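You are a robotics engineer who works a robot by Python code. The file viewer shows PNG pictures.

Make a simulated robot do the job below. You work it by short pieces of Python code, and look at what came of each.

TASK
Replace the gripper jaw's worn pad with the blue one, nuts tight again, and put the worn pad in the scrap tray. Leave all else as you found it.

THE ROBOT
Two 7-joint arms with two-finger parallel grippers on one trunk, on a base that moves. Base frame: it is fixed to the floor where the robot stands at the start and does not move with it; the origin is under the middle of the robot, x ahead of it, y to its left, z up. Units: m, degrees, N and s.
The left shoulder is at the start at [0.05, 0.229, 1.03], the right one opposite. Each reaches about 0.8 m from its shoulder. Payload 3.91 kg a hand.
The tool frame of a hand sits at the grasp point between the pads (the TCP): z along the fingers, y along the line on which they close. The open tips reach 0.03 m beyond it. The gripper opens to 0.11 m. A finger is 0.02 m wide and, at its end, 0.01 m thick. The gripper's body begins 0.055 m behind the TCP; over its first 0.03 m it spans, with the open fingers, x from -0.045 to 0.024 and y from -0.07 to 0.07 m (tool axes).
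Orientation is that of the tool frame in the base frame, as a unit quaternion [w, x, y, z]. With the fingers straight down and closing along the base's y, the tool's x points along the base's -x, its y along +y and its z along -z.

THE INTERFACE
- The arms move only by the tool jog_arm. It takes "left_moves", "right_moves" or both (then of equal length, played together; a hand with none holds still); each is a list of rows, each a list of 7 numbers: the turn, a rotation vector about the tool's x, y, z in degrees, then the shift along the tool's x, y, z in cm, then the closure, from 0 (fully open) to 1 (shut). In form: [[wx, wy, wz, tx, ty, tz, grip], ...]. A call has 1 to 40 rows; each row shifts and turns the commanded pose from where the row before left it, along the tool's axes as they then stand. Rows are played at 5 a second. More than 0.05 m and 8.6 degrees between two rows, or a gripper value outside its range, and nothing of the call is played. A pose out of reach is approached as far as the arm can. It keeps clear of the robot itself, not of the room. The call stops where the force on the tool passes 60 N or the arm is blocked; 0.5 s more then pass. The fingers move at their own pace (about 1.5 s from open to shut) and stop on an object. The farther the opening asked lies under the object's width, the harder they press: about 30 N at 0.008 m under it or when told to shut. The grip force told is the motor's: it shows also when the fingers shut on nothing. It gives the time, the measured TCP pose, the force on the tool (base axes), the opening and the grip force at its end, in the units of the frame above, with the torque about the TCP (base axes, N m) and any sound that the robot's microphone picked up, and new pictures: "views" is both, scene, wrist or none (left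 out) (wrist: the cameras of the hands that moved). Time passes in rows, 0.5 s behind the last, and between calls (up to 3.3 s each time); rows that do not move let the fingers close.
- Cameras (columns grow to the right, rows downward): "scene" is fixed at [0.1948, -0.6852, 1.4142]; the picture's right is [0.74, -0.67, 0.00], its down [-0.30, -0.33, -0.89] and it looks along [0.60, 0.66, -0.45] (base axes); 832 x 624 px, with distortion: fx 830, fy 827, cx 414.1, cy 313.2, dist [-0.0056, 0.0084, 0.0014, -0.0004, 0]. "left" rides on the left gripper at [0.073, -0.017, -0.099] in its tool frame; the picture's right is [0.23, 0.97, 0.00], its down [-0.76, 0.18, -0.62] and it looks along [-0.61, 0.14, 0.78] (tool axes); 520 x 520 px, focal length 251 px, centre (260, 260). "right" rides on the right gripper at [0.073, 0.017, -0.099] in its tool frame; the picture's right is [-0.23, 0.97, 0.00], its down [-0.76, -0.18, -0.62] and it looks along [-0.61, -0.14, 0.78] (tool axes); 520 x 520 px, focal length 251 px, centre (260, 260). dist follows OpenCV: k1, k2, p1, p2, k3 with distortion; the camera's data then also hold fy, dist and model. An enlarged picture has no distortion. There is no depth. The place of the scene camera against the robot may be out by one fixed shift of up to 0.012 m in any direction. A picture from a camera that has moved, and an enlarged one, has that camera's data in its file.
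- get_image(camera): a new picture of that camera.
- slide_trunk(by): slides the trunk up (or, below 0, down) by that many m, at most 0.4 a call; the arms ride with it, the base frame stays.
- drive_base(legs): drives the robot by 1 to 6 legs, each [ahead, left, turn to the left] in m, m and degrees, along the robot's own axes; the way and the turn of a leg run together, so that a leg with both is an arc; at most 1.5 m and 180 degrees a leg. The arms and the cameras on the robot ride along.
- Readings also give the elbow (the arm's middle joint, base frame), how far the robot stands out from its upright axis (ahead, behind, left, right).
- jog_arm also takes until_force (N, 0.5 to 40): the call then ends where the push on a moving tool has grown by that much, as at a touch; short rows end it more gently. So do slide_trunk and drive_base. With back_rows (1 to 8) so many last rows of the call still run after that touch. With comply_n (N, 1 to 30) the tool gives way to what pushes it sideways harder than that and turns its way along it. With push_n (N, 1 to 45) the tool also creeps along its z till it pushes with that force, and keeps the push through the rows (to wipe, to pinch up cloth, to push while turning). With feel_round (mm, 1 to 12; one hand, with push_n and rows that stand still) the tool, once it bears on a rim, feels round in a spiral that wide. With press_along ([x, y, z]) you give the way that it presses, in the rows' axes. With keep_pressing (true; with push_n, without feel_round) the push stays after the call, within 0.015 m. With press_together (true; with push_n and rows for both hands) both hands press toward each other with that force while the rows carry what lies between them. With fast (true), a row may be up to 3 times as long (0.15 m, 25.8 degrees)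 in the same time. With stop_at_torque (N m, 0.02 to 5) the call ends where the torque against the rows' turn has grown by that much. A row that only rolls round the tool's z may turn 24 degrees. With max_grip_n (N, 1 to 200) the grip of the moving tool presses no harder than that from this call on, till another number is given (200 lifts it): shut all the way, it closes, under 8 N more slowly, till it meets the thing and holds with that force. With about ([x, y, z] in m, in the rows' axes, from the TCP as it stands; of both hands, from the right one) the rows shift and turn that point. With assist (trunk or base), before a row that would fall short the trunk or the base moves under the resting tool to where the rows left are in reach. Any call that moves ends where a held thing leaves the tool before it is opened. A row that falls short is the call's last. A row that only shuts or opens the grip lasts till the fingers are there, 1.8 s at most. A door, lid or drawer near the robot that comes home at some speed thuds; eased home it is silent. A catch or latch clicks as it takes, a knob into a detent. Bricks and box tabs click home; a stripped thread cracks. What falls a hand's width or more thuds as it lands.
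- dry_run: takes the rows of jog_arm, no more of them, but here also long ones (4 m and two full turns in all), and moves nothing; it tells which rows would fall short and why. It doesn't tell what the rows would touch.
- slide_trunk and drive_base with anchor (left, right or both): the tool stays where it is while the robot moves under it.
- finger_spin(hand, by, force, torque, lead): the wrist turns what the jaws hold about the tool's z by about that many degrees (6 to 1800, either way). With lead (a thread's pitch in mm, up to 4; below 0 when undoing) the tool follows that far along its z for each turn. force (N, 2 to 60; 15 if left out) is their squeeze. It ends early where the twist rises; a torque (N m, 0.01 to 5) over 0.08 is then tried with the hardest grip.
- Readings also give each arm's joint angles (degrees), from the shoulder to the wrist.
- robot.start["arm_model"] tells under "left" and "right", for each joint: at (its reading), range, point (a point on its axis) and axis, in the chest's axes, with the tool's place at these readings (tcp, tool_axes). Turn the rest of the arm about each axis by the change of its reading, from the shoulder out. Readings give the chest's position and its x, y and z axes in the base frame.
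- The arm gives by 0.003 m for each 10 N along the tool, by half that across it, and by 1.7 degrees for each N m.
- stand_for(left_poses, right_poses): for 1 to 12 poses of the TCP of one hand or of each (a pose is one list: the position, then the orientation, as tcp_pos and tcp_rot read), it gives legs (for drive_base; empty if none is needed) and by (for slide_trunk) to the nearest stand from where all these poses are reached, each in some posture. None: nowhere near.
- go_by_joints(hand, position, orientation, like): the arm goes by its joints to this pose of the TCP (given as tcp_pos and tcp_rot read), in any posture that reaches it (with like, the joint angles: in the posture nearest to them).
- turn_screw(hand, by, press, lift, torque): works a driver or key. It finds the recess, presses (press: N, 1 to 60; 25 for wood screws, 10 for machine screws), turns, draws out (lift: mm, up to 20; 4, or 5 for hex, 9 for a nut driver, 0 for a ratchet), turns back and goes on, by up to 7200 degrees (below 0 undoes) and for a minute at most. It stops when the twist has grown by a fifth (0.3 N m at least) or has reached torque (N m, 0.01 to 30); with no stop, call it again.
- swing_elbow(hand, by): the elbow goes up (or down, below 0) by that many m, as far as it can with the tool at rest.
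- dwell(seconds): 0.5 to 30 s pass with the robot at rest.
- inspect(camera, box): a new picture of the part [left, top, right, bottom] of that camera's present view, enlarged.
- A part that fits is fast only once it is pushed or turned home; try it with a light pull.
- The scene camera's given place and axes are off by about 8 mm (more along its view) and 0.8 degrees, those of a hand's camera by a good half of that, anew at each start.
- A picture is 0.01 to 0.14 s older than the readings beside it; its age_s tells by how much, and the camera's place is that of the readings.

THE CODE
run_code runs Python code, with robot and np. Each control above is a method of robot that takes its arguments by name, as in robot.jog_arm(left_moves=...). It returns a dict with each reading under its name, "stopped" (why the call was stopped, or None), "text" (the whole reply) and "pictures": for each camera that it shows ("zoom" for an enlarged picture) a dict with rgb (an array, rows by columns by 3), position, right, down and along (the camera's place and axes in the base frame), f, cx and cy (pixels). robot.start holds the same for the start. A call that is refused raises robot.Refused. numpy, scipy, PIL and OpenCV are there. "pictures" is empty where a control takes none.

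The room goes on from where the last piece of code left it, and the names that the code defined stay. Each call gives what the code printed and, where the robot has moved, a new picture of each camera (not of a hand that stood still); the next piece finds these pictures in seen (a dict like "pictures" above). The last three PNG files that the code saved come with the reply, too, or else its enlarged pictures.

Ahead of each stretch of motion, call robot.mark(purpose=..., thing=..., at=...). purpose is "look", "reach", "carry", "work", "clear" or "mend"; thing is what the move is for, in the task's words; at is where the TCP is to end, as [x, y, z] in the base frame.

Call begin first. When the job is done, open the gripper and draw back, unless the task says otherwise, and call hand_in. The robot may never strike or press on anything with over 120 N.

Request:
begin()

```text
The code runs in /workdir/runs/start0.
clock: 0.0
left_tcp_pos: [0.3508, 0.0263, 1.15]
left_tcp_rot: [0.001, 0.0, 1.0, 0.0]
left_wrist_force: [1.0, 0.5, -0.6]
left_wrist_torque: [0.01, 0.02, 0.06]
left_grip_width: 0.11
left_gripper_force: 0.1
left_joint angles: [123.4, 14.7, -72.9, 84.8, -56.9, 115.2, -97.2]
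left_elbow: [0.3045, 0.2903, 1.2031]
right_tcp_pos: [0.3837, -0.2881, 1.1683]
right_tcp_rot: [0.0, 0.0, 1.0, 0.0]
right_wrist_force: [0.4, 1.4, 0.1]
right_wrist_torque: [-0.05, 0.0, -0.01]
right_grip_width: 0.11
right_gripper_force: 0.1
right_joint angles: [-15.6, 140.1, 42.6, 86.2, -41.4, 105.6, -150.4]
right_elbow: [0.1315, -0.4173, 1.2626]
trunk travel left (down, up): [-0.25, 0.253]
robot x, y, heading: [-0.0015, -0.0043, 0.0]
stands out: [0.431, 0.295, 0.355, 0.492]
chest position: [0.0003, -0.0009, 1.0299]
chest axes: [[1.0, 0.0, 0.0], [0.0, 1.0, 0.0], [0.0, 0.0, 1.0]]
at 0 s; pictures: scene, right, left
```

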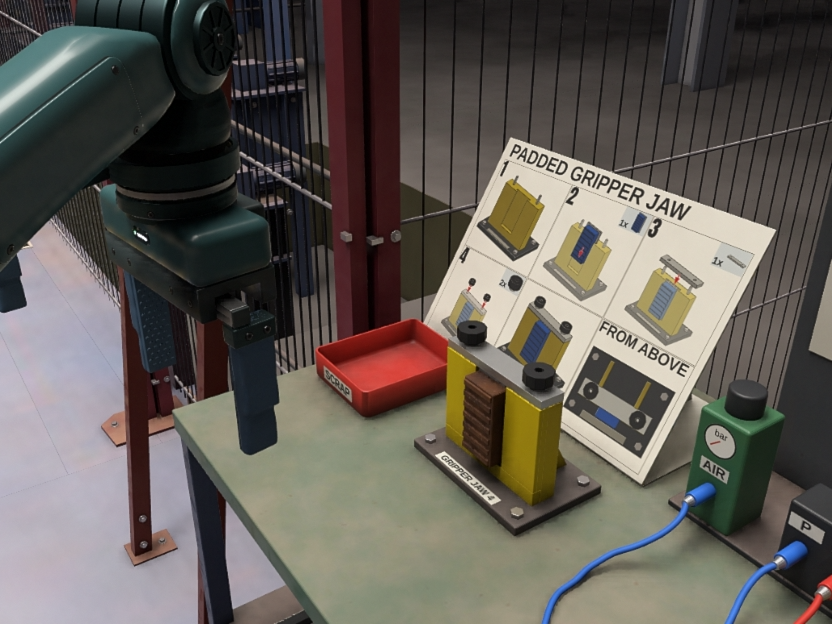

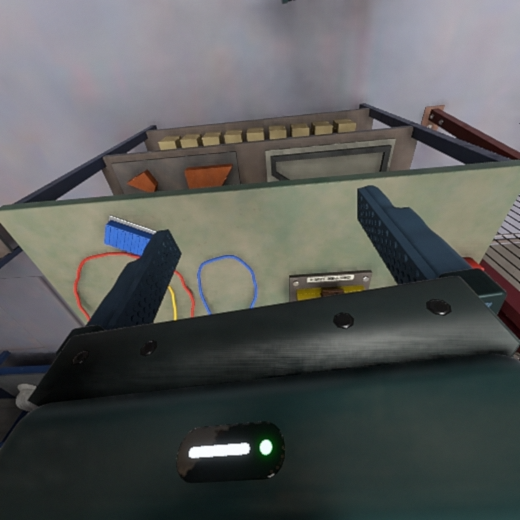

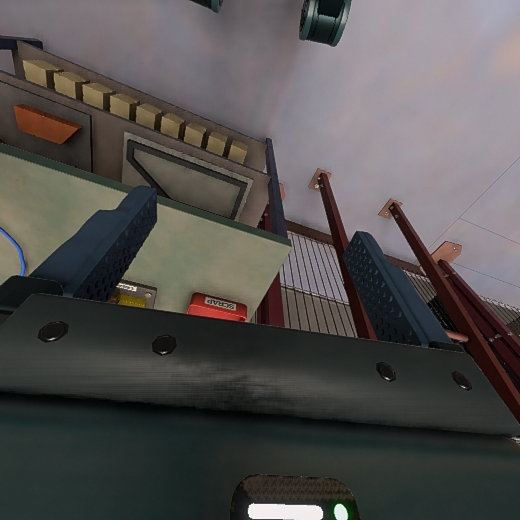

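```python
import numpy as np
from PIL import Image
print(robot.start.keys())
for k,v in robot.start['pictures'].items():
    print(k, {a:b for a,b in v.items() if a!='rgb'})
print(robot.start['arm_model'])
r=robot.inspect(camera='scene', box=[420,120,790,490])
Image.fromarray(r['pictures']['zoom']['rgb']).save('a.png')
print(r['text'])
r=robot.inspect(camera='scene', box=[400,300,640,540])
Image.fromarray(r['pictures']['zoom']['rgb']).save('b.png')
r=robot.inspect(camera='right', box=[60,170,220,330])
Image.fromarray(r['pictures']['zoom']['rgb']).save('c.png')
```

```text
dict_keys(['stopped', 'text', 'clock', 'left_tcp_pos', 'left_tcp_rot', 'left_wrist_force', 'left_wrist_torque', 'left_grip_width', 'left_gripper_force', 'left_joint angles', 'left_elbow', 'right_tcp_pos', 'right_tcp_rot', 'right_wrist_force', 'right_wrist_torque', 'right_grip_width', 'right_gripper_force', 'right_joint angles', 'right_elbow', 'trunk travel left (down, up)', 'robot x, y, heading', 'stands out', 'chest position', 'chest axes', 'pictures', 'arm_model'])
scene {'position': array([ 0.1948, -0.6852,  1.4142]), 'right': array([ 0.7406, -0.6719,  0.    ]), 'down': array([-0.3024, -0.3334, -0.893 ]), 'along': array([ 0.6   ,  0.6614, -0.4501]), 'f': 830.0, 'cx': 414.1, 'cy': 313.2, 'fy': 827.0, 'dist': array([-0.0056,  0.0084,  0.0014, -0.0004,  0.    ]), 'model': 'radial', 'age_s': 0.086}
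right {'position': array([ 0.3111, -0.2709,  1.2672]), 'right': array([0.2273, 0.9738, 0.0027]), 'down': array([ 0.7611, -0.1794,  0.6233]), 'along': array([ 0.6075, -0.1397, -0.782 ]), 'f': 250.8, 'cx': 260.0, 'cy': 260.0, 'age_s': 0.088}
left {'position': array([0.2787, 0.0089, 1.2494]), 'right': array([-2.264e-01,  9.741e-01,  2.000e-04]), 'down': array([0.7615, 0.1769, 0.6235]), 'along': array([ 0.6073,  0.1413, -0.7818]), 'f': 250.8, 'cx': 260.0, 'cy': 260.0, 'age_s': 0.089}
{'left': {'at': [123.35, 14.67, -72.89, 84.83, -56.86, 115.16, -97.21], 'range': [[-66.0, 170.0], [-23.0, 147.0], [-147.0, 147.0], [2.0, 144.0], [-164.0, 164.0], [-115.0, 115.0], [-172.0, 172.0]], 'point': [[0.05, 0.1646, 0.0], [0.05, 0.229, 0.0], [0.1252, 0.2525, 0.0495], [0.3013, 0.289, 0.1724], [0.3282, 0.2095, 0.2232], [0.3513, 0.0263, 0.3099], [0.3513, 0.0263, 0.2549]], 'axis': [[0.0, -1.0, 0.0], [-0.5498, 0.0, 0.8353], [-0.8081, -0.2532, -0.5319], [0.5877, -0.2846, -0.7574], [-0.1131, 0.898, -0.4252], [0.9921, 0.1253, 0.0009], [-0.0009, -0.0001, 1.0]], 'slides': [False, False, False, False, False, False, False], 'tcp': [0.3514, 0.0263, 0.1199], 'tool_axes': [[-1.0, 0.0002, -0.0009], [0.0002, 1.0, 0.0001], [0.0009, 0.0001, -1.0]]}, 'right': {'at': [-15.6, 140.12, 42.65, 86.18, -41.36, 105.59, -150.36], 'range': [[-66.0, 170.0], [-23.0, 147.0], [-147.0, 147.0], [2.0, 144.0], [-164.0, 164.0], [-115.0, 115.0], [-172.0, 172.0]], 'point': [[0.05, -0.1646, 0.0], [0.05, -0.229, 0.0], [0.0692, -0.2886, 0.0687], [0.1305, -0.4174, 0.2335], [0.2139, -0.3852, 0.2738], [0.3847, -0.2881, 0.3288], [0.3847, -0.288, 0.2738]], 'axis': [[0.0, -1.0, 0.0], [-0.9632, 0.0, 0.2689], [0.2064, -0.6412, 0.7391], [-0.5256, 0.5644, 0.6365], [0.8372, 0.476, 0.2693], [-0.4943, 0.8693, 0.0001], [0.0004, 0.0003, -1.0]], 'slides':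 [False, False, False, False, False, False, False], 'tcp': [0.3847, -0.288, 0.1388], 'tool_axes': [[-1.0, 0.0002, -0.0004], [0.0002, 1.0, 0.0003], [0.0004, 0.0003, -1.0]]}}
1.69 times; it has an f, cx and cy of its own
at 0 s; pictures: a.png, b.png, c.png
```

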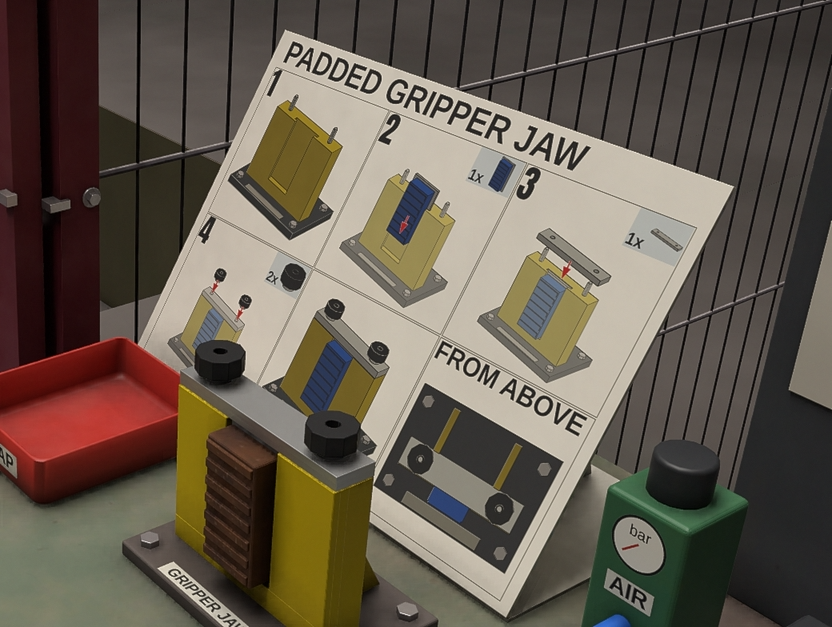

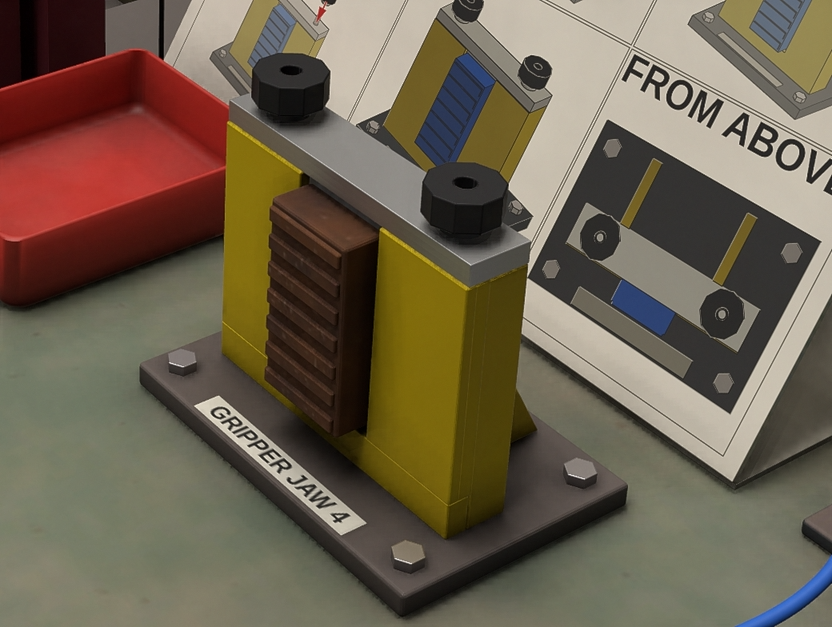

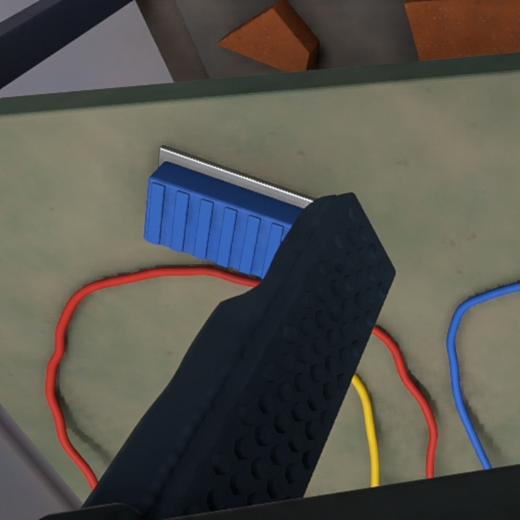

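```python
def zoom(cam,box,name):
    r=robot.inspect(camera=cam, box=box)
    p=r['pictures']['zoom']
    Image.fromarray(p['rgb']).save(name)
    return p
Z={}
Z['c1']=zoom('scene',[465,165,615,305],'a.png')
Z['c2']=zoom('scene',[560,310,690,470],'b.png')
Z['c3']=zoom('scene',[435,310,575,415],'c.png')
for k in Z: print({a:b for a,b in Z[k].items() if a!='rgb'}, Z[k]['rgb'].shape)
```

```text
{'position': array([ 0.1948, -0.6852,  1.4142]), 'right': array([ 0.7406, -0.6719,  0.    ]), 'down': array([-0.3024, -0.3334, -0.893 ]), 'along': array([ 0.6   ,  0.6614, -0.4501]), 'f': 3699.4, 'cx': -145.9, 'cy': 663.9, 'age_s': 0.086} (627, 832, 3)
{'position': array([ 0.1948, -0.6852,  1.4142]), 'right': array([ 0.7406, -0.6719,  0.    ]), 'down': array([-0.3024, -0.3334, -0.893 ]), 'along': array([ 0.6   ,  0.6614, -0.4501]), 'f': 3241.0, 'cx': -408.2, 'cy': 12.9, 'age_s': 0.086} (627, 832, 3)
{'position': array([ 0.1948, -0.6852,  1.4142]), 'right': array([ 0.7406, -0.6719,  0.    ]), 'down': array([-0.3024, -0.3334, -0.893 ]), 'along': array([ 0.6   ,  0.6614, -0.4501]), 'f': 4930.1, 'cx': -124.1, 'cy': 19.8, 'age_s': 0.086} (627, 832, 3)
at 0 s; pictures: a.png, b.png, c.png
```

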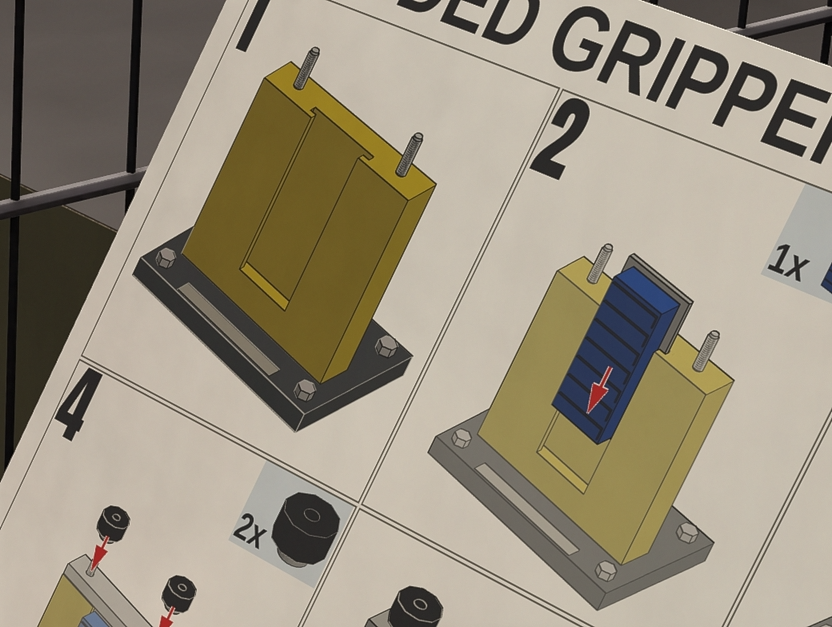

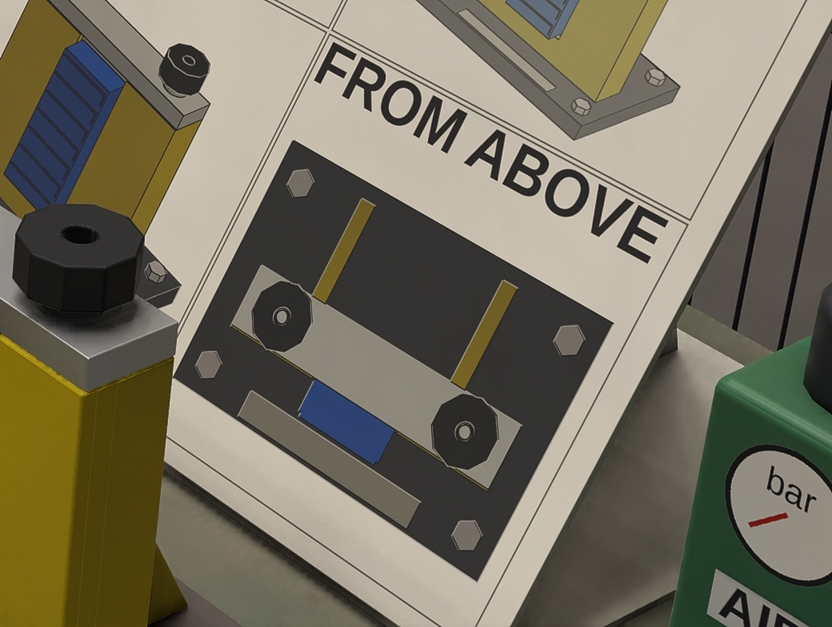

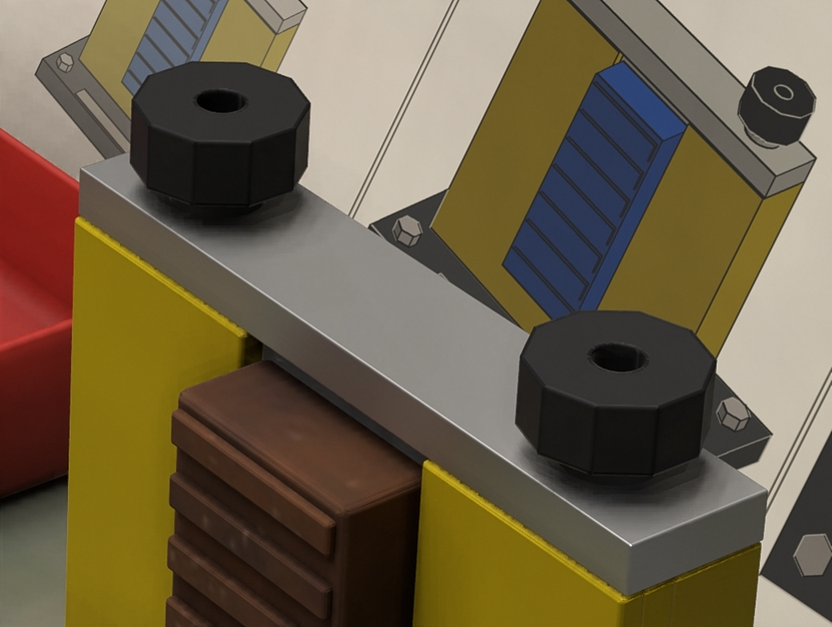

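```python
Z['r1']=zoom('right',[280,240,380,340],'a.png')
Z['l1']=zoom('left',[90,210,290,410],'b.png')
Z['c4']=zoom('scene',[610,215,760,360],'c.png')
```

```text
at 0 s; pictures: a.png, b.png, c.png
```

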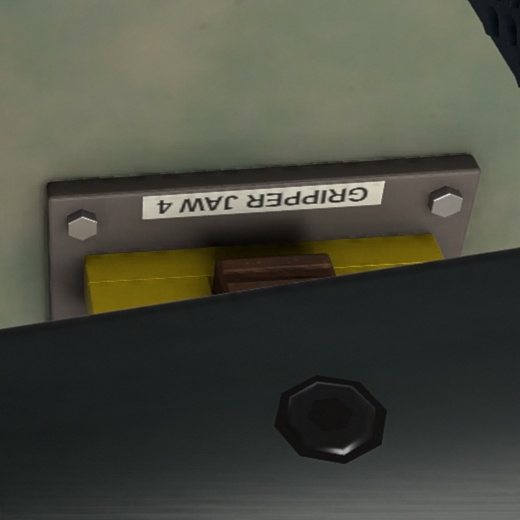

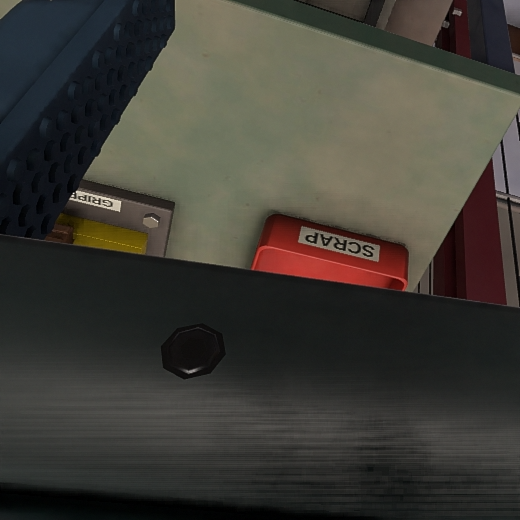

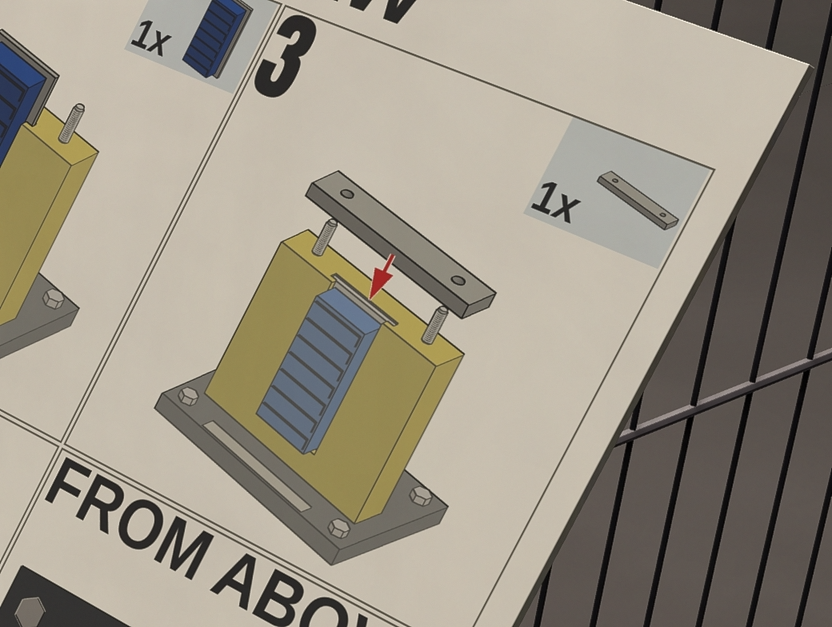

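```python
import cv2
from scipy.spatial.transform import Rotation as Rot
def ray(p,u,v):
    if 'dist' in p and p.get('dist') is not None:
        K=np.array([[p['f'],0,p['cx']],[0,p.get('fy',p['f']),p['cy']],[0,0,1]])
        x,y=cv2.undistortPoints(np.array([[[u,v]]],float),K,np.array(p['dist']))[0,0]
    else:
        x=(u-p['cx'])/p['f']; y=(v-p['cy'])/p['f']
    d=np.array(p['along'])+x*np.array(p['right'])+y*np.array(p['down'])
    return np.array(p['position']),d/np.linalg.norm(d)
def onz(p,u,v,z):
    o,d=ray(p,u,v); return o+d*(z-o[2])/d[2]
def tri(*obs):
    A=np.zeros((3,3));b=np.zeros(3);rs=[]
    for p,u,v in obs:
        o,d=ray(p,u,v);M=np.eye(3)-np.outer(d,d);A+=M;b+=M@o;rs.append((o,M))
    X=np.linalg.solve(A,b)
    return X,[round(float(np.linalg.norm(M@(X-o))),4) for o,M in rs]
def proj(p,X):
    d=np.array(X)-p['position'];z=d@p['along']
    return np.array([p['cx']+p['f']*(d@p['right'])/z,p['cy']+p.get('fy',p['f'])*(d@p['down'])/z])
np.set_printoptions(precision=4,suppress=True,linewidth=150)
Z['b']=zoom('scene',[400,300,640,540],'a.png')
S0=robot.start['pictures']
print('boltL',tri((Z['b'],182,358),(Z['r1'],446,203),(Z['l1'],151,221)))
print('boltL rl',tri((Z['r1'],446,203),(Z['l1'],151,221)))
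print('boltR',tri((Z['b'],408,552),(Z['r1'],82,226)))
print('cornerL',tri((Z['b'],140,366),(Z['r1'],480,169),(Z['l1'],174,203)))
print('cornerR',tri((Z['b'],403,598),(Z['r1'],49,196)))
print('lab1',tri((Z['b'],194,405),(Z['r1'],385,181)))
print('lab2',tri((Z['b'],343,537),(Z['r1'],142,197)))
print('tablecorner',tri((S0['scene'],173,410),(S0['left'],291,246)))
```

```text
boltL (array([ 0.7168, -0.1348,  0.8769]), [0.0015, 0.0011, 0.0011])
boltL rl (array([ 0.7141, -0.1346,  0.8784]), [0.0003, 0.0003])
boltR (array([ 0.6978, -0.2804,  0.8746]), [0.0005, 0.0005])
cornerL (array([ 0.7059, -0.1195,  0.8684]), [0.0028, 0.0021, 0.0047])
cornerR (array([ 0.6832, -0.2915,  0.8685]), [0.0002, 0.0002])
lab1 (array([ 0.7047, -0.1563,  0.8709]), [0.0005, 0.0005])
lab2 (array([ 0.691 , -0.2541,  0.8698]), [0.0, 0.0])
tablecorner (array([0.5401, 0.13  , 0.859 ]), [0.004, 0.004])
at 0 s; pictures: a.png
```

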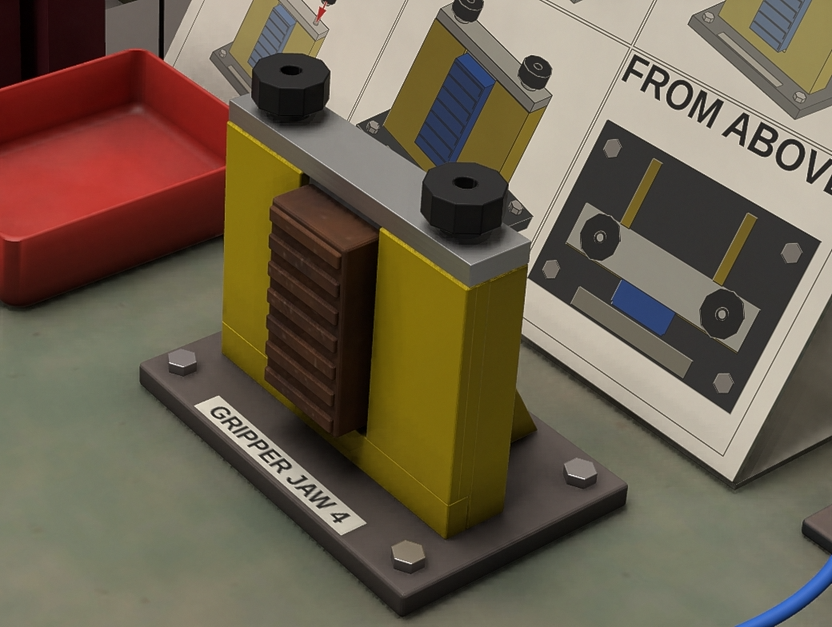

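```python
b=Z['b'];c=Z['c3']
zp=0.869
FR=onz(b,447,539,zp);FL=onz(b,222,355,zp);BR=onz(b,503,513,zp)
print(FR,FL,BR,np.linalg.norm(FR-FL),np.linalg.norm(FR-BR))
for nm,uv in dict(pFL=(140,366),pFR=(403,598),pBR=(627,487)).items(): print(nm,onz(b,*uv,zp))
def above(p,u,v,xy):
    o,d=ray(p,u,v); t=((np.array(xy[:2])-o[:2])@d[:2])/(d[:2]@d[:2]); X=o+t*d; return X, np.linalg.norm(X[:2]-xy[:2])
print('body top FR',above(c,626,599,FR),'bar top',above(c,631,545,FR))
print('body top FL',above(c,77,217,FL),'bar top',above(c,80,168,FL))
zt=above(c,631,545,FR)[0][2]
for nm,uv in dict(FR=(631,545),FL=(80,168),BR=(767,491)).items(): print(nm,onz(c,*uv,zt))
for dz in [0.014,0.016,0.018,0.02,0.022]:
    print(dz,onz(c,220,100,zt+dz),onz(c,617,357,zt+dz), np.linalg.norm(onz(c,517,357,zt+dz)-onz(c,717,357,zt+dz)))
print('pad blue')
Z['r2']=zoom('right',[60,170,220,330],'a.png')
r2=Z['r2']
for uv in [(161,147),(311,201)]: print(onz(r2,*uv,0.86))
for uv in [(149,180),(144,238),(262,277),(290,226)]: print(onz(r2,*uv,0.885))
print('tray')
for uv in [(317,349),(364,392),(412,319),(447,338)]: print(onz(S0['scene'],*uv,0.89))
print(tri((S0['scene'],324,366),(Z['l1'],380,245)),tri((S0['scene'],352,402),(Z['l1'],298,228+0)))
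```

```text
[ 0.7204 -0.281   0.869 ] [ 0.7409 -0.1362  0.869 ] [ 0.7483 -0.2856  0.869 ] 0.14622597502848983 0.02829789866455512
pFL [ 0.7091 -0.1184  0.869 ]
pFR [ 0.683  -0.2918  0.869 ]
pBR [ 0.7971 -0.3084  0.869 ]
body top FR (array([ 0.7207, -0.2814,  0.9832]), np.float64(0.000488479787733593)) bar top (array([ 0.7207, -0.2815,  0.9933]), np.float64(0.0005803188030573011))
body top FL (array([ 0.7412, -0.1365,  0.9847]), np.float64(0.0004607184954219169)) bar top (array([ 0.7415, -0.1368,  0.9947]), np.float64(0.0008117559041493166))
FR [ 0.7207 -0.2815  0.9933]
FL [ 0.7434 -0.1349  0.9933]
BR [ 0.749  -0.2858  0.9933]
0.014 [ 0.7613 -0.1518  1.0073] [ 0.7446 -0.2572  1.0073] 0.0322929691689279
0.016 [ 0.7585 -0.1544  1.0093] [ 0.7419 -0.2593  1.0093] 0.032134253859925015
0.018 [ 0.7557 -0.157   1.0113] [ 0.7392 -0.2614  1.0113] 0.03197553855092181
0.02 [ 0.7529 -0.1596  1.0133] [ 0.7365 -0.2636  1.0133] 0.031816823241918715
0.022 [ 0.7501 -0.1622  1.0153] [ 0.7338 -0.2657  1.0153] 0.03165810793291571
pad blue
[ 0.4637 -0.5857  0.86  ]
[ 0.5152 -0.5213  0.86  ]
[ 0.4705 -0.5845  0.885 ]
[ 0.5035 -0.61    0.885 ]
[ 0.5441 -0.5592  0.885 ]
[ 0.515  -0.5253  0.885 ]
tray
[0.7314 0.093  0.89  ]
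[ 0.7105 -0.0287  0.89  ]
[0.8794 0.0738 0.89  ]
[0.8766 0.0016 0.89  ]
(array([0.7085, 0.054 , 0.8819]), [0.0082, 0.0082]) (array([ 0.7009, -0.0168,  0.8738]), [0.0006, 0.0006])
at 0 s; pictures: a.png
```

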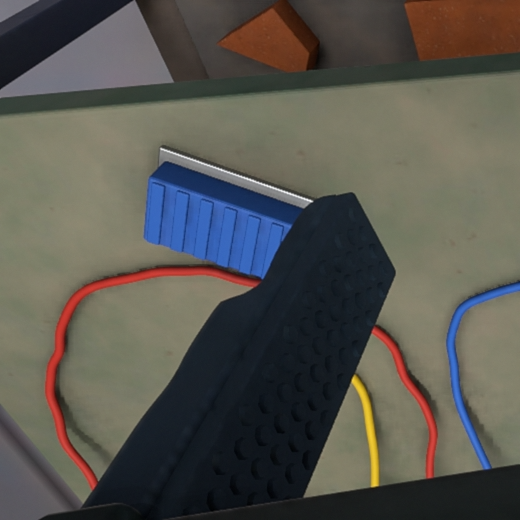

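```python
R0=S0['right'];L0=S0['left'];SC=S0['scene']
print('edge top',[onz(R0,*uv,0.86) for uv in [(2,211),(260,188),(518,166)]])
print('edge top L',[onz(L0,*uv,0.86) for uv in [(2,151),(291,246)]])
print('legs floor',[onz(R0,*uv,0.0) for uv in [(152,126),(364,104)]],onz(L0,269,139,0))
print('wheel',[onz(L0,*uv,0.06) for uv in [(335,45),(303,38),(215,10)]],onz(R0,288,2,0.06))
print('card bottom',[onz(SC,*uv,0.86) for uv in [(643,485)]])
print('air',onz(SC,727,535,0.868),onz(SC,668,503,0.86))
print('blue hose',[onz(R0,*uv,0.863) for uv in [(200,270),(228,256),(254,275),(254,305)]])
print('red hose',[onz(R0,*uv,0.863) for uv in [(76,280),(90,258),(125,253),(178,272),(191,305)]])
r=robot.inspect(camera='left', box=[150,0,400,250]);Image.fromarray(r['pictures']['zoom']['rgb']).save('a.png')
r=robot.inspect(camera='right', box=[0,80,280,360]);Image.fromarray(r['pictures']['zoom']['rgb']).save('b.png')
r=robot.inspect(camera='scene', box=[0,60,420,480]);Image.fromarray(r['pictures']['zoom']['rgb']).save('c.png')
```

```text
edge top [array([ 0.4122, -0.7679,  0.86  ]), array([ 0.4759, -0.3083,  0.86  ]), array([0.5347, 0.1027, 0.86  ])]
edge top L [array([ 0.467 , -0.3378,  0.86  ]), array([0.5347, 0.129 , 0.86  ])]
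legs floor [array([ 0.428 , -0.7968,  0.    ]), array([0.5587, 0.1365, 0.    ])] [0.5462 0.1138 0.    ]
wheel [array([0.1764, 0.2628, 0.06  ]), array([0.1845, 0.1442, 0.06  ]), array([ 0.1845, -0.1689,  0.06  ])] [ 0.1838 -0.1406  0.06  ]
card bottom [array([ 0.8415, -0.3304,  0.86  ])]
air [ 0.8273 -0.4328  0.868 ] [ 0.8356 -0.3642  0.86  ]
blue hose [array([ 0.6223, -0.4735,  0.863 ]), array([ 0.6   , -0.4041,  0.863 ]), array([ 0.6625, -0.3652,  0.863 ]), array([ 0.7565, -0.3886,  0.863 ])]
red hose [array([ 0.5871, -0.749 ,  0.863 ]), array([ 0.5403, -0.68  ,  0.863 ]), array([ 0.5452, -0.6034,  0.863 ]), array([ 0.6168, -0.5214,  0.863 ]), array([ 0.7217, -0.5359,  0.863 ])]
at 0 s; pictures: a.png, b.png, c.png
```

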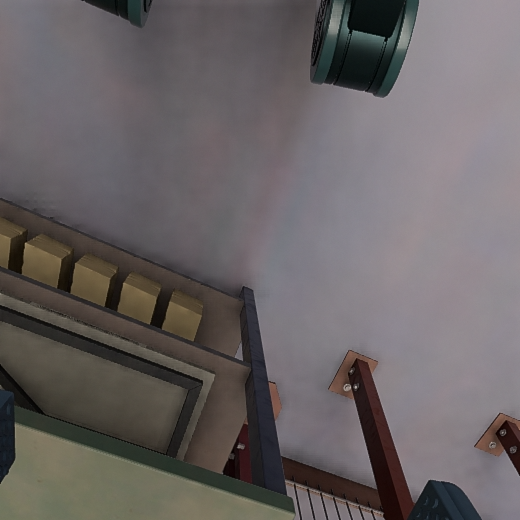

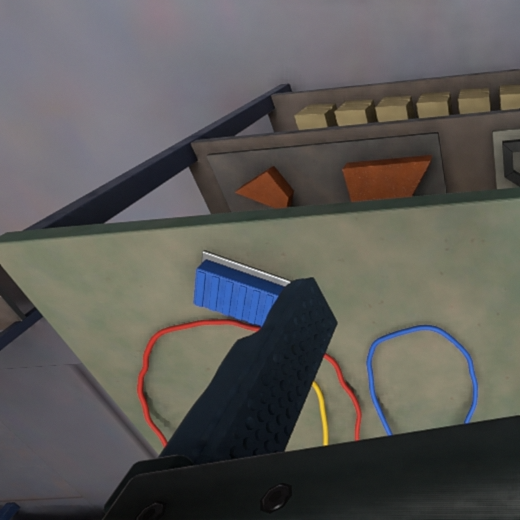

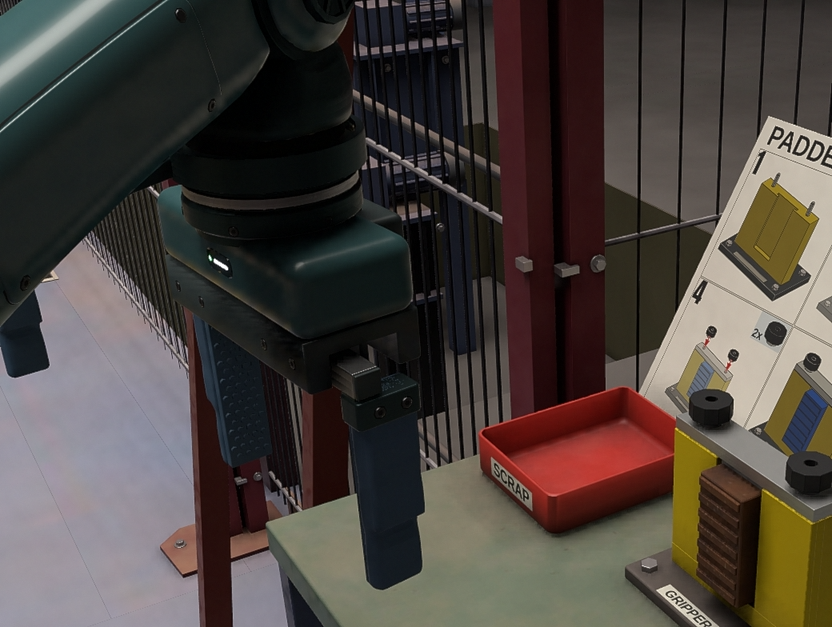

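```python
from scipy.optimize import least_squares
AM=robot.start['arm_model']
def fk(h,q,full=False):
    m=AM[h];R=np.eye(3);t=np.zeros(3);pts=[]
    for i in range(7):
        a=np.array(m['axis'][i],float);a/=np.linalg.norm(a);p=np.array(m['point'][i])
        pts.append(R@p+t)
        Ri=Rot.from_rotvec(a*np.radians(q[i]-m['at'][i])).as_matrix()
        t=t+R@(p-Ri@p);R=R@Ri
    P=R@np.array(m['tcp'])+t;RR=R@np.array(m['tool_axes']).T
    return (P,RR,pts) if full else (P,RR)
def ik(h,P,R,q0,w=0.002):
    rg=np.array(AM[h]['range']);mid=rg.mean(1);hw=(rg[:,1]-rg[:,0])/2
    def f(q):
        p,r=fk(h,q)
        return np.r_[(p-P)*10,Rot.from_matrix(r@R.T).as_rotvec()*2,w*((q-mid)/hw)**3*5]
    s=least_squares(f,np.clip(q0,rg[:,0]+.1,rg[:,1]-.1),bounds=(rg[:,0],rg[:,1]))
    p,r,pts=fk(h,s.x,True)
    return s.x,np.linalg.norm(p-P),pts[3]
yaw=np.radians(-8.0)
n=np.array([np.cos(yaw),np.sin(yaw),0]);l=np.array([-np.sin(yaw),np.cos(yaw),0]);up=np.array([0,0,1.])
def frame(x,z):
    z=np.array(z,float);z/=np.linalg.norm(z);x=np.array(x,float);x=x-z*(x@z);x/=np.linalg.norm(x)
    return np.c_[x,np.cross(z,x),z]
def Rz(d): return Rot.from_euler('z',d,degrees=True).as_matrix()
def quat(R):
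    x,y,z,w=Rot.from_matrix(R).as_quat();return [float(w),float(x),float(y),float(z)]
def mat(q): return Rot.from_quat([q[1],q[2],q[3],q[0]]).as_matrix()
# card
o,d=ray(SC,775,231);cb=np.array([0.8415,-0.3304,0.86]);t=((cb-o)@l)/(d@l);print('card top right',o+t*d)
ct=o+t*d; print('card top left',onz(SC,511,138,ct[2]))
print('fence feet',[onz(L0,*uv,0) for uv in [(320,180),(390,208),(448,250)]])
nutL=np.array([0.7529,-0.1596,1.027]);nutR=np.array([0.7377,-0.2636,1.027]);mid=(nutL+nutR)/2
padc=mid-n*0.046
tests={'left':[('nutL',nutL,frame(-n,-up)),('nutR',nutR,frame(-n,-up)),('nutR90',nutR,frame(l,-up)),('bar',mid-[0,0,.012],frame(l,-up)),('bar2',mid-[0,0,.012],frame(-l,-up)),('put',np.array([.62,-.05,.895]),frame(-n,-up))],
'right':[('padlo',np.r_[padc[:2],0.95],frame(up,n)),('padhi',np.r_[padc[:2],1.06],frame(up,n)),('tray',np.array([0.76,0.01,0.91]),frame([.8,.6,0],[.2,.15,-1])),('blue',np.array([.51,-.565,.897]),frame([.62,.78,0],-up)),('nutR',nutR,frame(-n,-up))]}
for bx,by,tz in [(0.24,-0.12,1.13),(0.24,-0.12,1.03)]:
    print(bx,by,tz)
    for h in tests:
        for nm,P,R in tests[h]:
            Pc=Rz(8)@(P-[bx,by,tz]);Rc=Rz(8)@R
            best=None
            for q0 in [AM[h]['at'],[60,40,-60 if h=='left' else 60,80,0,60,0]]:
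                q,e,el=ik(h,Pc,Rc,np.array(q0,float))
                print(' ',h,nm,q.round(0),round(e,4),el.round(2))
```

```text
card top right [ 0.9871 -0.3509  1.114 ]
card top left [1.0593 0.0675 1.114 ]
fence feet [array([0.674 , 0.4139, 0.    ]), array([0.7341, 0.8449, 0.    ]), array([0.9096, 1.348 , 0.    ])]
0.24 -0.12 1.13
  left nutL [ 108.   13. -101.   74.  -71.   88. -121.] 0.0 [0.34 0.28 0.09]
  left nutL [106.  13. -98.  74. 106. -90.  60.] 0.0 [0.35 0.28 0.08]
  left nutR [ 105.   -6.  -99.   55.  -72.   91. -120.] 0.0 [0.35 0.18 0.08]
  left nutR [103.  -6. -94.  55. 104. -93.  61.] 0.0 [0.35 0.18 0.07]
  left nutR90 [ 102.    3.  -92.   83.  -90.   86. -172.] 0.0437 [0.35 0.23 0.07]
  left nutR90 [ 108.   -7. -104.   55.  -66.   88.  149.] 0.0 [0.34 0.17 0.09]
  left bar [ 103.   11.  -95.   90.  -90.   85. -172.] 0.0428 [0.35 0.27 0.07]
  left bar [ 110.    3. -107.   67.  -66.   84.  149.] 0.0 [0.34 0.23 0.1 ]
  left bar2 [ 106.    4. -102.   67.  -71.   87.  -29.] 0.0 [0.35 0.23 0.08]
  left bar2 [ 106.    4. -102.   67.  -71.   87.  -29.] 0.0 [0.35 0.23 0.08]
  left put [  93.   39. -103.  121.  -93.   80.  -99.] 0.0 [0.3  0.41 0.01]
  left put [  91.   40. -100.  121.   86.  -82.   81.] 0.0 [0.3  0.41 0.  ]
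  right padlo [-66. 147.  44. 135.  -4. -73. -53.] 0.0863 [ 0.3  -0.39  0.1 ]
  right padlo [  23.   14.  -62.  116.  -54.  -73. -114.] 0.0 [ 0.18 -0.29 -0.28]
  right padhi [-66. 147.  60. 136.   6. -82. -64.] 0.0537 [ 0.3  -0.38  0.1 ]
  right padhi [  -9.  -23.  -18.  127. -164.   23.  -41.] 0.0338 [ 0.02 -0.1  -0.28]
  right tray [-66. 147.  62. 117. -91.  29.  39.] 0.2216 [ 0.3  -0.38  0.1 ]
  right tray [ 87. -21. -93.  47. -96.  74.  24.] 0.0 [ 0.33 -0.1  -0.02]
  right blue [-10. 107.  -9. 122. -85.  65. -29.] 0.0 [ 0.09 -0.53  0.08]
  right blue [-21.  86.  15. 122. -97.  87. -29.] 0.0 [ 0.06 -0.54 -0.02]
  right nutR [ -66.  147.   73.   96.  -71.   75. -121.] 0.0403 [ 0.3  -0.38  0.1 ]
  right nutR [  52.  -23.   -2.   81.  163.  115. -172.] 0.0749 [ 0.29 -0.11 -0.16]
0.24 -0.12 1.03
  left nutL [ 119.    9. -102.   65.  -61.   96. -126.] 0.0 [0.32 0.26 0.15]
  left nutL [116.  10. -98.  65. 115. -98.  55.] 0.0 [0.33 0.26 0.14]
  left nutR [ 116.  -11.  -99.   42.  -63.  100. -127.] 0.0 [0.32 0.15 0.13]
  left nutR [ 113.  -10.  -93.   42.  111. -102.   54.] 0.0 [0.33 0.15 0.12]
  left nutR90 [ 103.    1.  -74.   77.  -90.  103. -172.] 0.0554 [0.35 0.22 0.07]
  left nutR90 [ 113.  -10.  -93.   42.  111. -102.  -36.] 0.0 [0.33 0.15 0.12]
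  left bar [ 100.    8.  -73.   84.  -90.  105. -172.] 0.055 [0.35 0.25 0.06]
  left bar [ 120.   -0. -108.   57.  -56.   93.  143.] 0.0 [0.32 0.21 0.15]
  left bar2 [ 117.    1. -103.   57.  -60.   95.  -35.] 0.0 [0.33 0.21 0.14]
  left bar2 [ 117.    1. -103.   57.  -60.   95.  -35.] 0.0 [0.33 0.21 0.14]
  left put [ 110.   40. -101.  120.  -76.   84. -101.] 0.0 [0.29 0.41 0.08]
  left put [108.  40. -99. 120. 103. -85.  79.] 0.0 [0.29 0.41 0.08]
  right padlo [-66. 147.  58. 136.   5. -82. -63.] 0.0561 [ 0.3  -0.38  0.1 ]
  right padlo [ -10.  -23.  -18.  126. -164.   21.  -41.] 0.0325 [ 0.02 -0.1  -0.28]
  right padhi [-66. 147.  78. 134.  17. -87. -77.] 0.0364 [ 0.3  -0.38  0.11]
  right padhi [  11.  -23.  -12.  132. -164.   47.  -32.] 0.0453 [ 0.12 -0.1  -0.28]
  right tray [-66. 147.  73. 114. -85.  36.  36.] 0.1918 [ 0.3  -0.38  0.1 ]
  right tray [100. -21. -92.  46. -84.  79.  22.] 0.0 [ 0.33 -0.1   0.05]
  right blue [  5. 114.  -9. 121. -70.  75. -34.] 0.0 [ 0.06 -0.51  0.13]
  right blue [-10.  88.  22. 121. -85. 101. -28.] 0.0 [ 0.07 -0.54 -0.  ]
  right nutR [ -66.  147.   88.   90.  -70.   89. -121.] 0.0438 [ 0.3  -0.38  0.11]
  right nutR [ 120.   16. -103.   70.  -62.   96. -128.] 0.0 [ 0.32 -0.3   0.15]
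at 0 s; pictures: none, as the robot has not moved
```

```python
rng=np.random.default_rng(0)
def ik_el(h,P,R,q0,elz):
    rg=np.array(AM[h]['range'])
    def f(q):
        p,r,pts=fk(h,q,True)
        return np.r_[(p-P)*10,Rot.from_matrix(r@R.T).as_rotvec()*2,(pts[3][2]-elz)*0.3]
    s=least_squares(f,np.clip(q0,rg[:,0]+.1,rg[:,1]-.1),bounds=(rg[:,0],rg[:,1]),max_nfev=60)
    p,r,pts=fk(h,s.x,True)
    return s.x,np.linalg.norm(p-P)+0.1*np.linalg.norm(Rot.from_matrix(r@R.T).as_rotvec()),pts[3]
for bx,by,tz in [(0.22,-0.09,1.13),(0.25,-0.10,1.13)]:
    print(bx,by,tz)
    for nm,P,R in tests['right'][:4]:
        Pc=Rz(8)@(P-[bx,by,tz]);Rc=Rz(8)@R
        for elz in [-0.15,-0.05,0.05]:
            for q0 in [[70,50,-90,110,-60,60,0],[70,50,-90,110,0,-70,-60],[70,50,-90,110,160,70,90]]:
                q,e,el=ik_el('right',Pc,Rc,np.array(q0,float),elz)
                if e<0.003: print(' ',nm,q.round(0),round(e,4),el.round(2))
    for nm,P,R in tests['left']:
        Pc=Rz(8)@(P-[bx,by,tz]);Rc=Rz(8)@R
        q,e,el=ik('left',Pc,Rc,np.array(AM['left']['at'],float));print(' L',nm,q.round(0),round(e,4),el.round(2))
```

```text
0.22 -0.09 1.13
  padlo [ 59.  26. -95. 116. -33. -92. -86.] 0.0 [ 0.3  -0.35 -0.15]
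  padlo [ 59.  26. -95. 116. 147.  92.  94.] 0.0 [ 0.3  -0.35 -0.15]
  padlo [  82.   19. -119.  116.  -16. -102.  -65.] 0.0 [ 0.34 -0.31 -0.05]
  padlo [  82.   19. -119.  116.  164.  102.  115.] 0.0 [ 0.34 -0.32 -0.05]
  padlo [ 102.    3. -140.  116.    6. -104.  -38.] 0.0 [ 0.36 -0.23  0.05]
  padlo [  83.   19. -119.  116.  164.  102.  115.] 0.0001 [ 0.35 -0.31 -0.05]
  padhi [ 119.    9. -131.  125. -164.   99.  135.] 0.0005 [ 0.33 -0.26  0.14]
  padhi [  58.   24.  -75.  125.  -25.  -93. -107.] 0.0 [ 0.3  -0.34 -0.15]
  padhi [ 58.  24. -75. 125. 155.  93.  73.] 0.0 [ 0.3  -0.34 -0.15]
  padhi [ 119.    9. -131.  125. -164.   99.  135.] 0.0003 [ 0.33 -0.26  0.14]
  padhi [  80.   26.  -96.  125.  -12. -100.  -87.] 0.0 [ 0.33 -0.35 -0.05]
  padhi [ 74.  26. -90. 125. 164.  98.  87.] 0.0001 [ 0.33 -0.35 -0.08]
  padhi [ 119.    9. -131.  125. -164.   99.  135.] 0.0001 [ 0.33 -0.26  0.14]
  padhi [ 101.   20. -115.  125.    2. -102.  -66.] 0.0 [ 0.34 -0.32  0.05]
  padhi [ 74.  26. -90. 125. 164.  99.  87.] 0.0002 [ 0.33 -0.35 -0.08]
  tray [  67.  -23.  -52.   47. -142.   91.   10.] 0.0001 [ 0.31 -0.09 -0.1 ]
  tray [  67.  -23.  -52.   47.   38.  -91. -170.] 0.0001 [ 0.31 -0.09 -0.1 ]
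  tray [  79.  -18.  -78.   47. -112.   81.   18.] 0.0 [ 0.34 -0.12 -0.05]
  tray [  79.  -18.  -78.   47.   68.  -81. -162.] 0.0 [ 0.34 -0.12 -0.05]
  tray [ 103.  -22. -125.   47.  -57.   58.   16.] 0.0 [ 0.33 -0.1   0.05]
  tray [ 103.  -22. -125.   47.  123.  -58. -164.] 0.0 [ 0.33 -0.1   0.05]
  blue [   4.   60.    8.  114. -114.  112.  -42.] 0.0 [ 0.08 -0.5  -0.15]
  blue [-66.  91.  58. 114.  87. -82. 146.] 0.0001 [ 0.08 -0.54 -0.  ]
  blue [  2.  81.  -4. 114. -99.  92. -35.] 0.0 [ 0.07 -0.53 -0.05]
  blue [-66.  91.  57. 114.  87. -82. 146.] 0.0 [ 0.08 -0.54 -0.  ]
  blue [ 138.   88. -147.  114.  -92.   81.  -34.] 0.0001 [ 0.08 -0.54  0.  ]
  blue [-17. 101.   2. 114.  93. -72. 146.] 0.0 [ 0.09 -0.53  0.05]
 L nutL [ 106.    6. -100.   62.  -72.   90. -125.] 0.0 [0.35 0.24 0.08]
 L nutR [ 102.  -17.  -96.   35.  -76.   94. -129.] 0.0 [0.34 0.12 0.06]
 L nutR90 [ 104.   -1.  -95.   77.  -90.   81. -172.] 0.0492 [0.35 0.2  0.07]
 L bar [ 105.    6.  -98.   84.  -90.   80. -172.] 0.0469 [0.35 0.24 0.08]
 L bar2 [ 104.   -4. -100.   52.  -72.   90.  -35.] 0.0 [0.35 0.19 0.07]
 L put [  94.   33. -103.  113.  -91.   79. -100.] 0.0 [0.32 0.38 0.01]
0.25 -0.1 1.13
  padlo [ 59.  24. -99. 120. -34. -99. -86.] 0.0 [ 0.3  -0.34 -0.15]
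  padlo [ 59.  24. -99. 120. 146.  99.  94.] 0.0 [ 0.3  -0.34 -0.15]
  padlo [  82.   17. -121.  120.  -16. -109.  -64.] 0.0 [ 0.35 -0.3  -0.05]
  padlo [  82.   17. -121.  120.  164.  109.  115.] 0.0 [ 0.35 -0.3  -0.05]
  padlo [ 102.   -0. -140.  120.    8. -110.  -36.] 0.0 [ 0.36 -0.21  0.05]
  padlo [  82.   17. -121.  120.  164.  109.  115.] 0.0001 [ 0.35 -0.3  -0.05]
  padhi [ 116.    9. -127.  129. -164.  106.  132.] 0.0005 [ 0.33 -0.26  0.12]
  padhi [  58.   23.  -78.  129.  -27. -100. -107.] 0.0 [ 0.3  -0.33 -0.15]
  padhi [ 58.  23. -78. 129. 153. 100.  73.] 0.0 [ 0.3  -0.33 -0.15]
  padhi [ 116.    9. -127.  129. -164.  106.  132.] 0.0003 [ 0.33 -0.26  0.12]
  padhi [  81.   23.  -97.  129.  -13. -107.  -87.] 0.0 [ 0.34 -0.33 -0.05]
  padhi [ 76.  24. -93. 129. 164. 106.  88.] 0.0 [ 0.33 -0.34 -0.07]
  padhi [ 116.    9. -127.  129. -164.  106.  132.] 0.0001 [ 0.33 -0.26  0.12]
  padhi [ 101.   18. -115.  129.    3. -109.  -65.] 0.0 [ 0.35 -0.31  0.05]
  padhi [ 76.  24. -93. 129. 164. 106.  89.] 0.0002 [ 0.33 -0.34 -0.07]
  tray [  61.  -23.  -50.   57. -147.   97.   14.] 0.0001 [ 0.3  -0.09 -0.12]
  tray [  61.  -23.  -50.   57.   33.  -97. -166.] 0.0001 [ 0.3  -0.09 -0.12]
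  tray [  80.  -15.  -82.   57. -111.   81.   26.] 0.0 [ 0.34 -0.13 -0.05]
  tray [  80.  -15.  -82.   57.   69.  -81. -154.] 0.0 [ 0.34 -0.13 -0.05]
  tray [ 102.  -19. -117.   57.  -69.   59.   26.] 0.0 [ 0.33 -0.11  0.05]
  tray [ 102.  -19. -117.   57.  111.  -59. -154.] 0.0 [ 0.33 -0.11  0.05]
  blue [ 143.   98. -147.  120.  -98.   89.  -34.] 0.0003 [ 0.04 -0.54 -0.04]
  blue [ 143.   98. -147.  120.   82.  -89.  146.] 0.0003 [ 0.04 -0.54 -0.04]
  blue [ 143.   98. -147.  120.  -98.   89.  -34.] 0.0 [ 0.04 -0.54 -0.04]
  blue [ 142.   98. -147.  120.   82.  -89.  146.] 0.0001 [ 0.04 -0.54 -0.04]
  blue [ 11. 100. -26. 120. -89.  72. -33.] 0.0 [ 0.06 -0.54  0.05]
  blue [ 11. 100. -26. 120.  91. -72. 147.] 0.0 [ 0.06 -0.54  0.05]
 L nutL [ 108.   10. -101.   73.  -71.   88. -119.] 0.0 [0.34 0.26 0.09]
 L nutR [ 105.   -9.  -98.   52.  -72.   91. -119.] 0.0 [0.34 0.16 0.08]
 L nutR90 [ 102.    0.  -91.   80.  -90.   87. -172.] 0.0426 [0.35 0.21 0.06]
 L bar [ 102.    8.  -93.   88.  -90.   86. -172.] 0.0412 [0.35 0.25 0.06]
 L bar2 [ 106.    1. -101.   65.  -71.   87.  -28.] 0.0 [0.35 0.21 0.08]
 L put [  94.   35. -103.  120.  -93.   79.  -95.] 0.0 [0.31 0.39 0.01]
at 0 s; pictures: none, as the robot has not moved
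```

```python
def pose(P,R): return [float(x) for x in P]+quat(R)
lp=[pose(P,R) for nm,P,R in tests['left'] if nm in('nutL','nutR','bar2','put')]
rp=[pose(P,R) for nm,P,R in tests['right'][:4]]
r=robot.stand_for(left_poses=lp,right_poses=rp);print(r['text'])
r=robot.stand_for(left_poses=lp);print(r['text'])
r=robot.stand_for(right_poses=rp);print(r['text'])
```

```text
legs: None
by: None
legs: [[0.15, -0.225, 0.0], [0.0, 0.0, -30.0]]
by: 0.1
legs: [[0.15, 0.075, 0.0], [0.0, 0.0, 15.0]]
by: 0.0
at 0 s; pictures: scene
```

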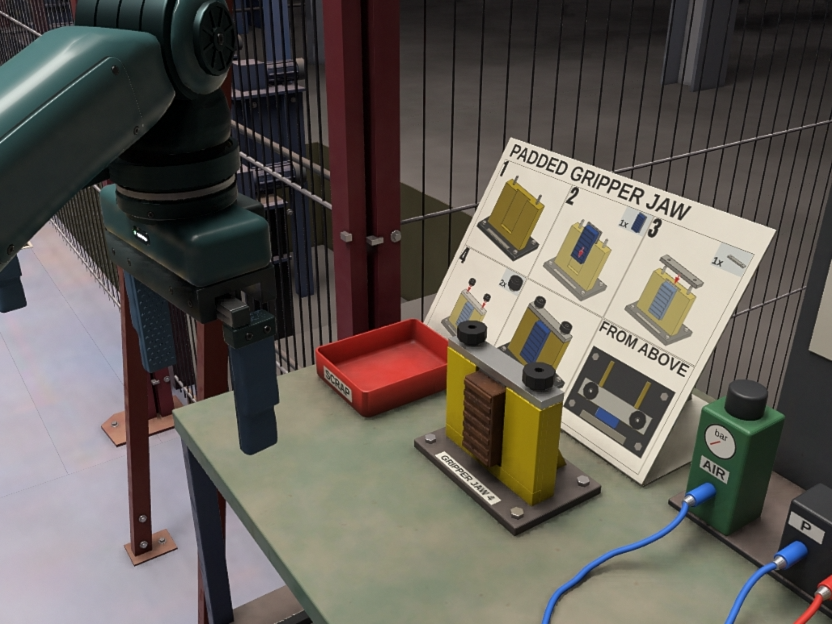

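```python
def rel(P,R,bx,by,hd,tz):
    return Rz(-hd)@(np.array(P)-[bx,by,tz])+[0,0,1.03],Rz(-hd)@R
for st in [(0.235,-0.10,-8,1.17),(0.235,-0.10,-8,1.08)]:
    print(st)
    for h in tests:
        for nm,P,R in tests[h]:
            if nm in('nutR90','bar'):continue
            p,rr=rel(P,R,*st)
            r=robot.stand_for(**{h+'_poses':[pose(p,rr)]})
            print(h,nm,p.round(3),r['legs'],r['by'])
```

```text
(0.235, -0.1, -8, 1.17)
left nutL [0.521 0.013 0.887] [[0.075, 0.0, 0.0]] 0.0
left nutR [ 0.521 -0.092  0.887] [[0.075, -0.075, 0.0]] 0.0
left bar2 [ 0.521 -0.039  0.875] [[0.075, 0.0, 0.0]] 0.0
left put [0.374 0.103 0.755] [] 0.0
right padlo [ 0.475 -0.039  0.81 ] [] 0.0
right padhi [ 0.475 -0.039  0.92 ] [] 0.0
right tray [0.505 0.182 0.77 ] [[0.075, 0.075, 0.0]] 0.0
right blue [ 0.337 -0.422  0.757] [] 0.0
right nutR [ 0.521 -0.092  0.887] [] 0.0
(0.235, -0.1, -8, 1.08)
left nutL [0.521 0.013 0.977] [[0.075, 0.0, 0.0]] 0.0
left nutR [ 0.521 -0.092  0.977] [[0.075, -0.075, 0.0]] 0.0
left bar2 [ 0.521 -0.039  0.965] [[0.075, -0.075, 0.0]] 0.0
left put [0.374 0.103 0.845] [] 0.0
right padlo [ 0.475 -0.039  0.9  ] [] 0.0
right padhi [ 0.475 -0.039  1.01 ] [] 0.0
right tray [0.505 0.182 0.86 ] [[0.075, 0.075, 0.0]] 0.0
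right blue [ 0.337 -0.422  0.847] [] 0.0
right nutR [ 0.521 -0.092  0.977] [] 0.1
at 0 s; pictures: scene
```

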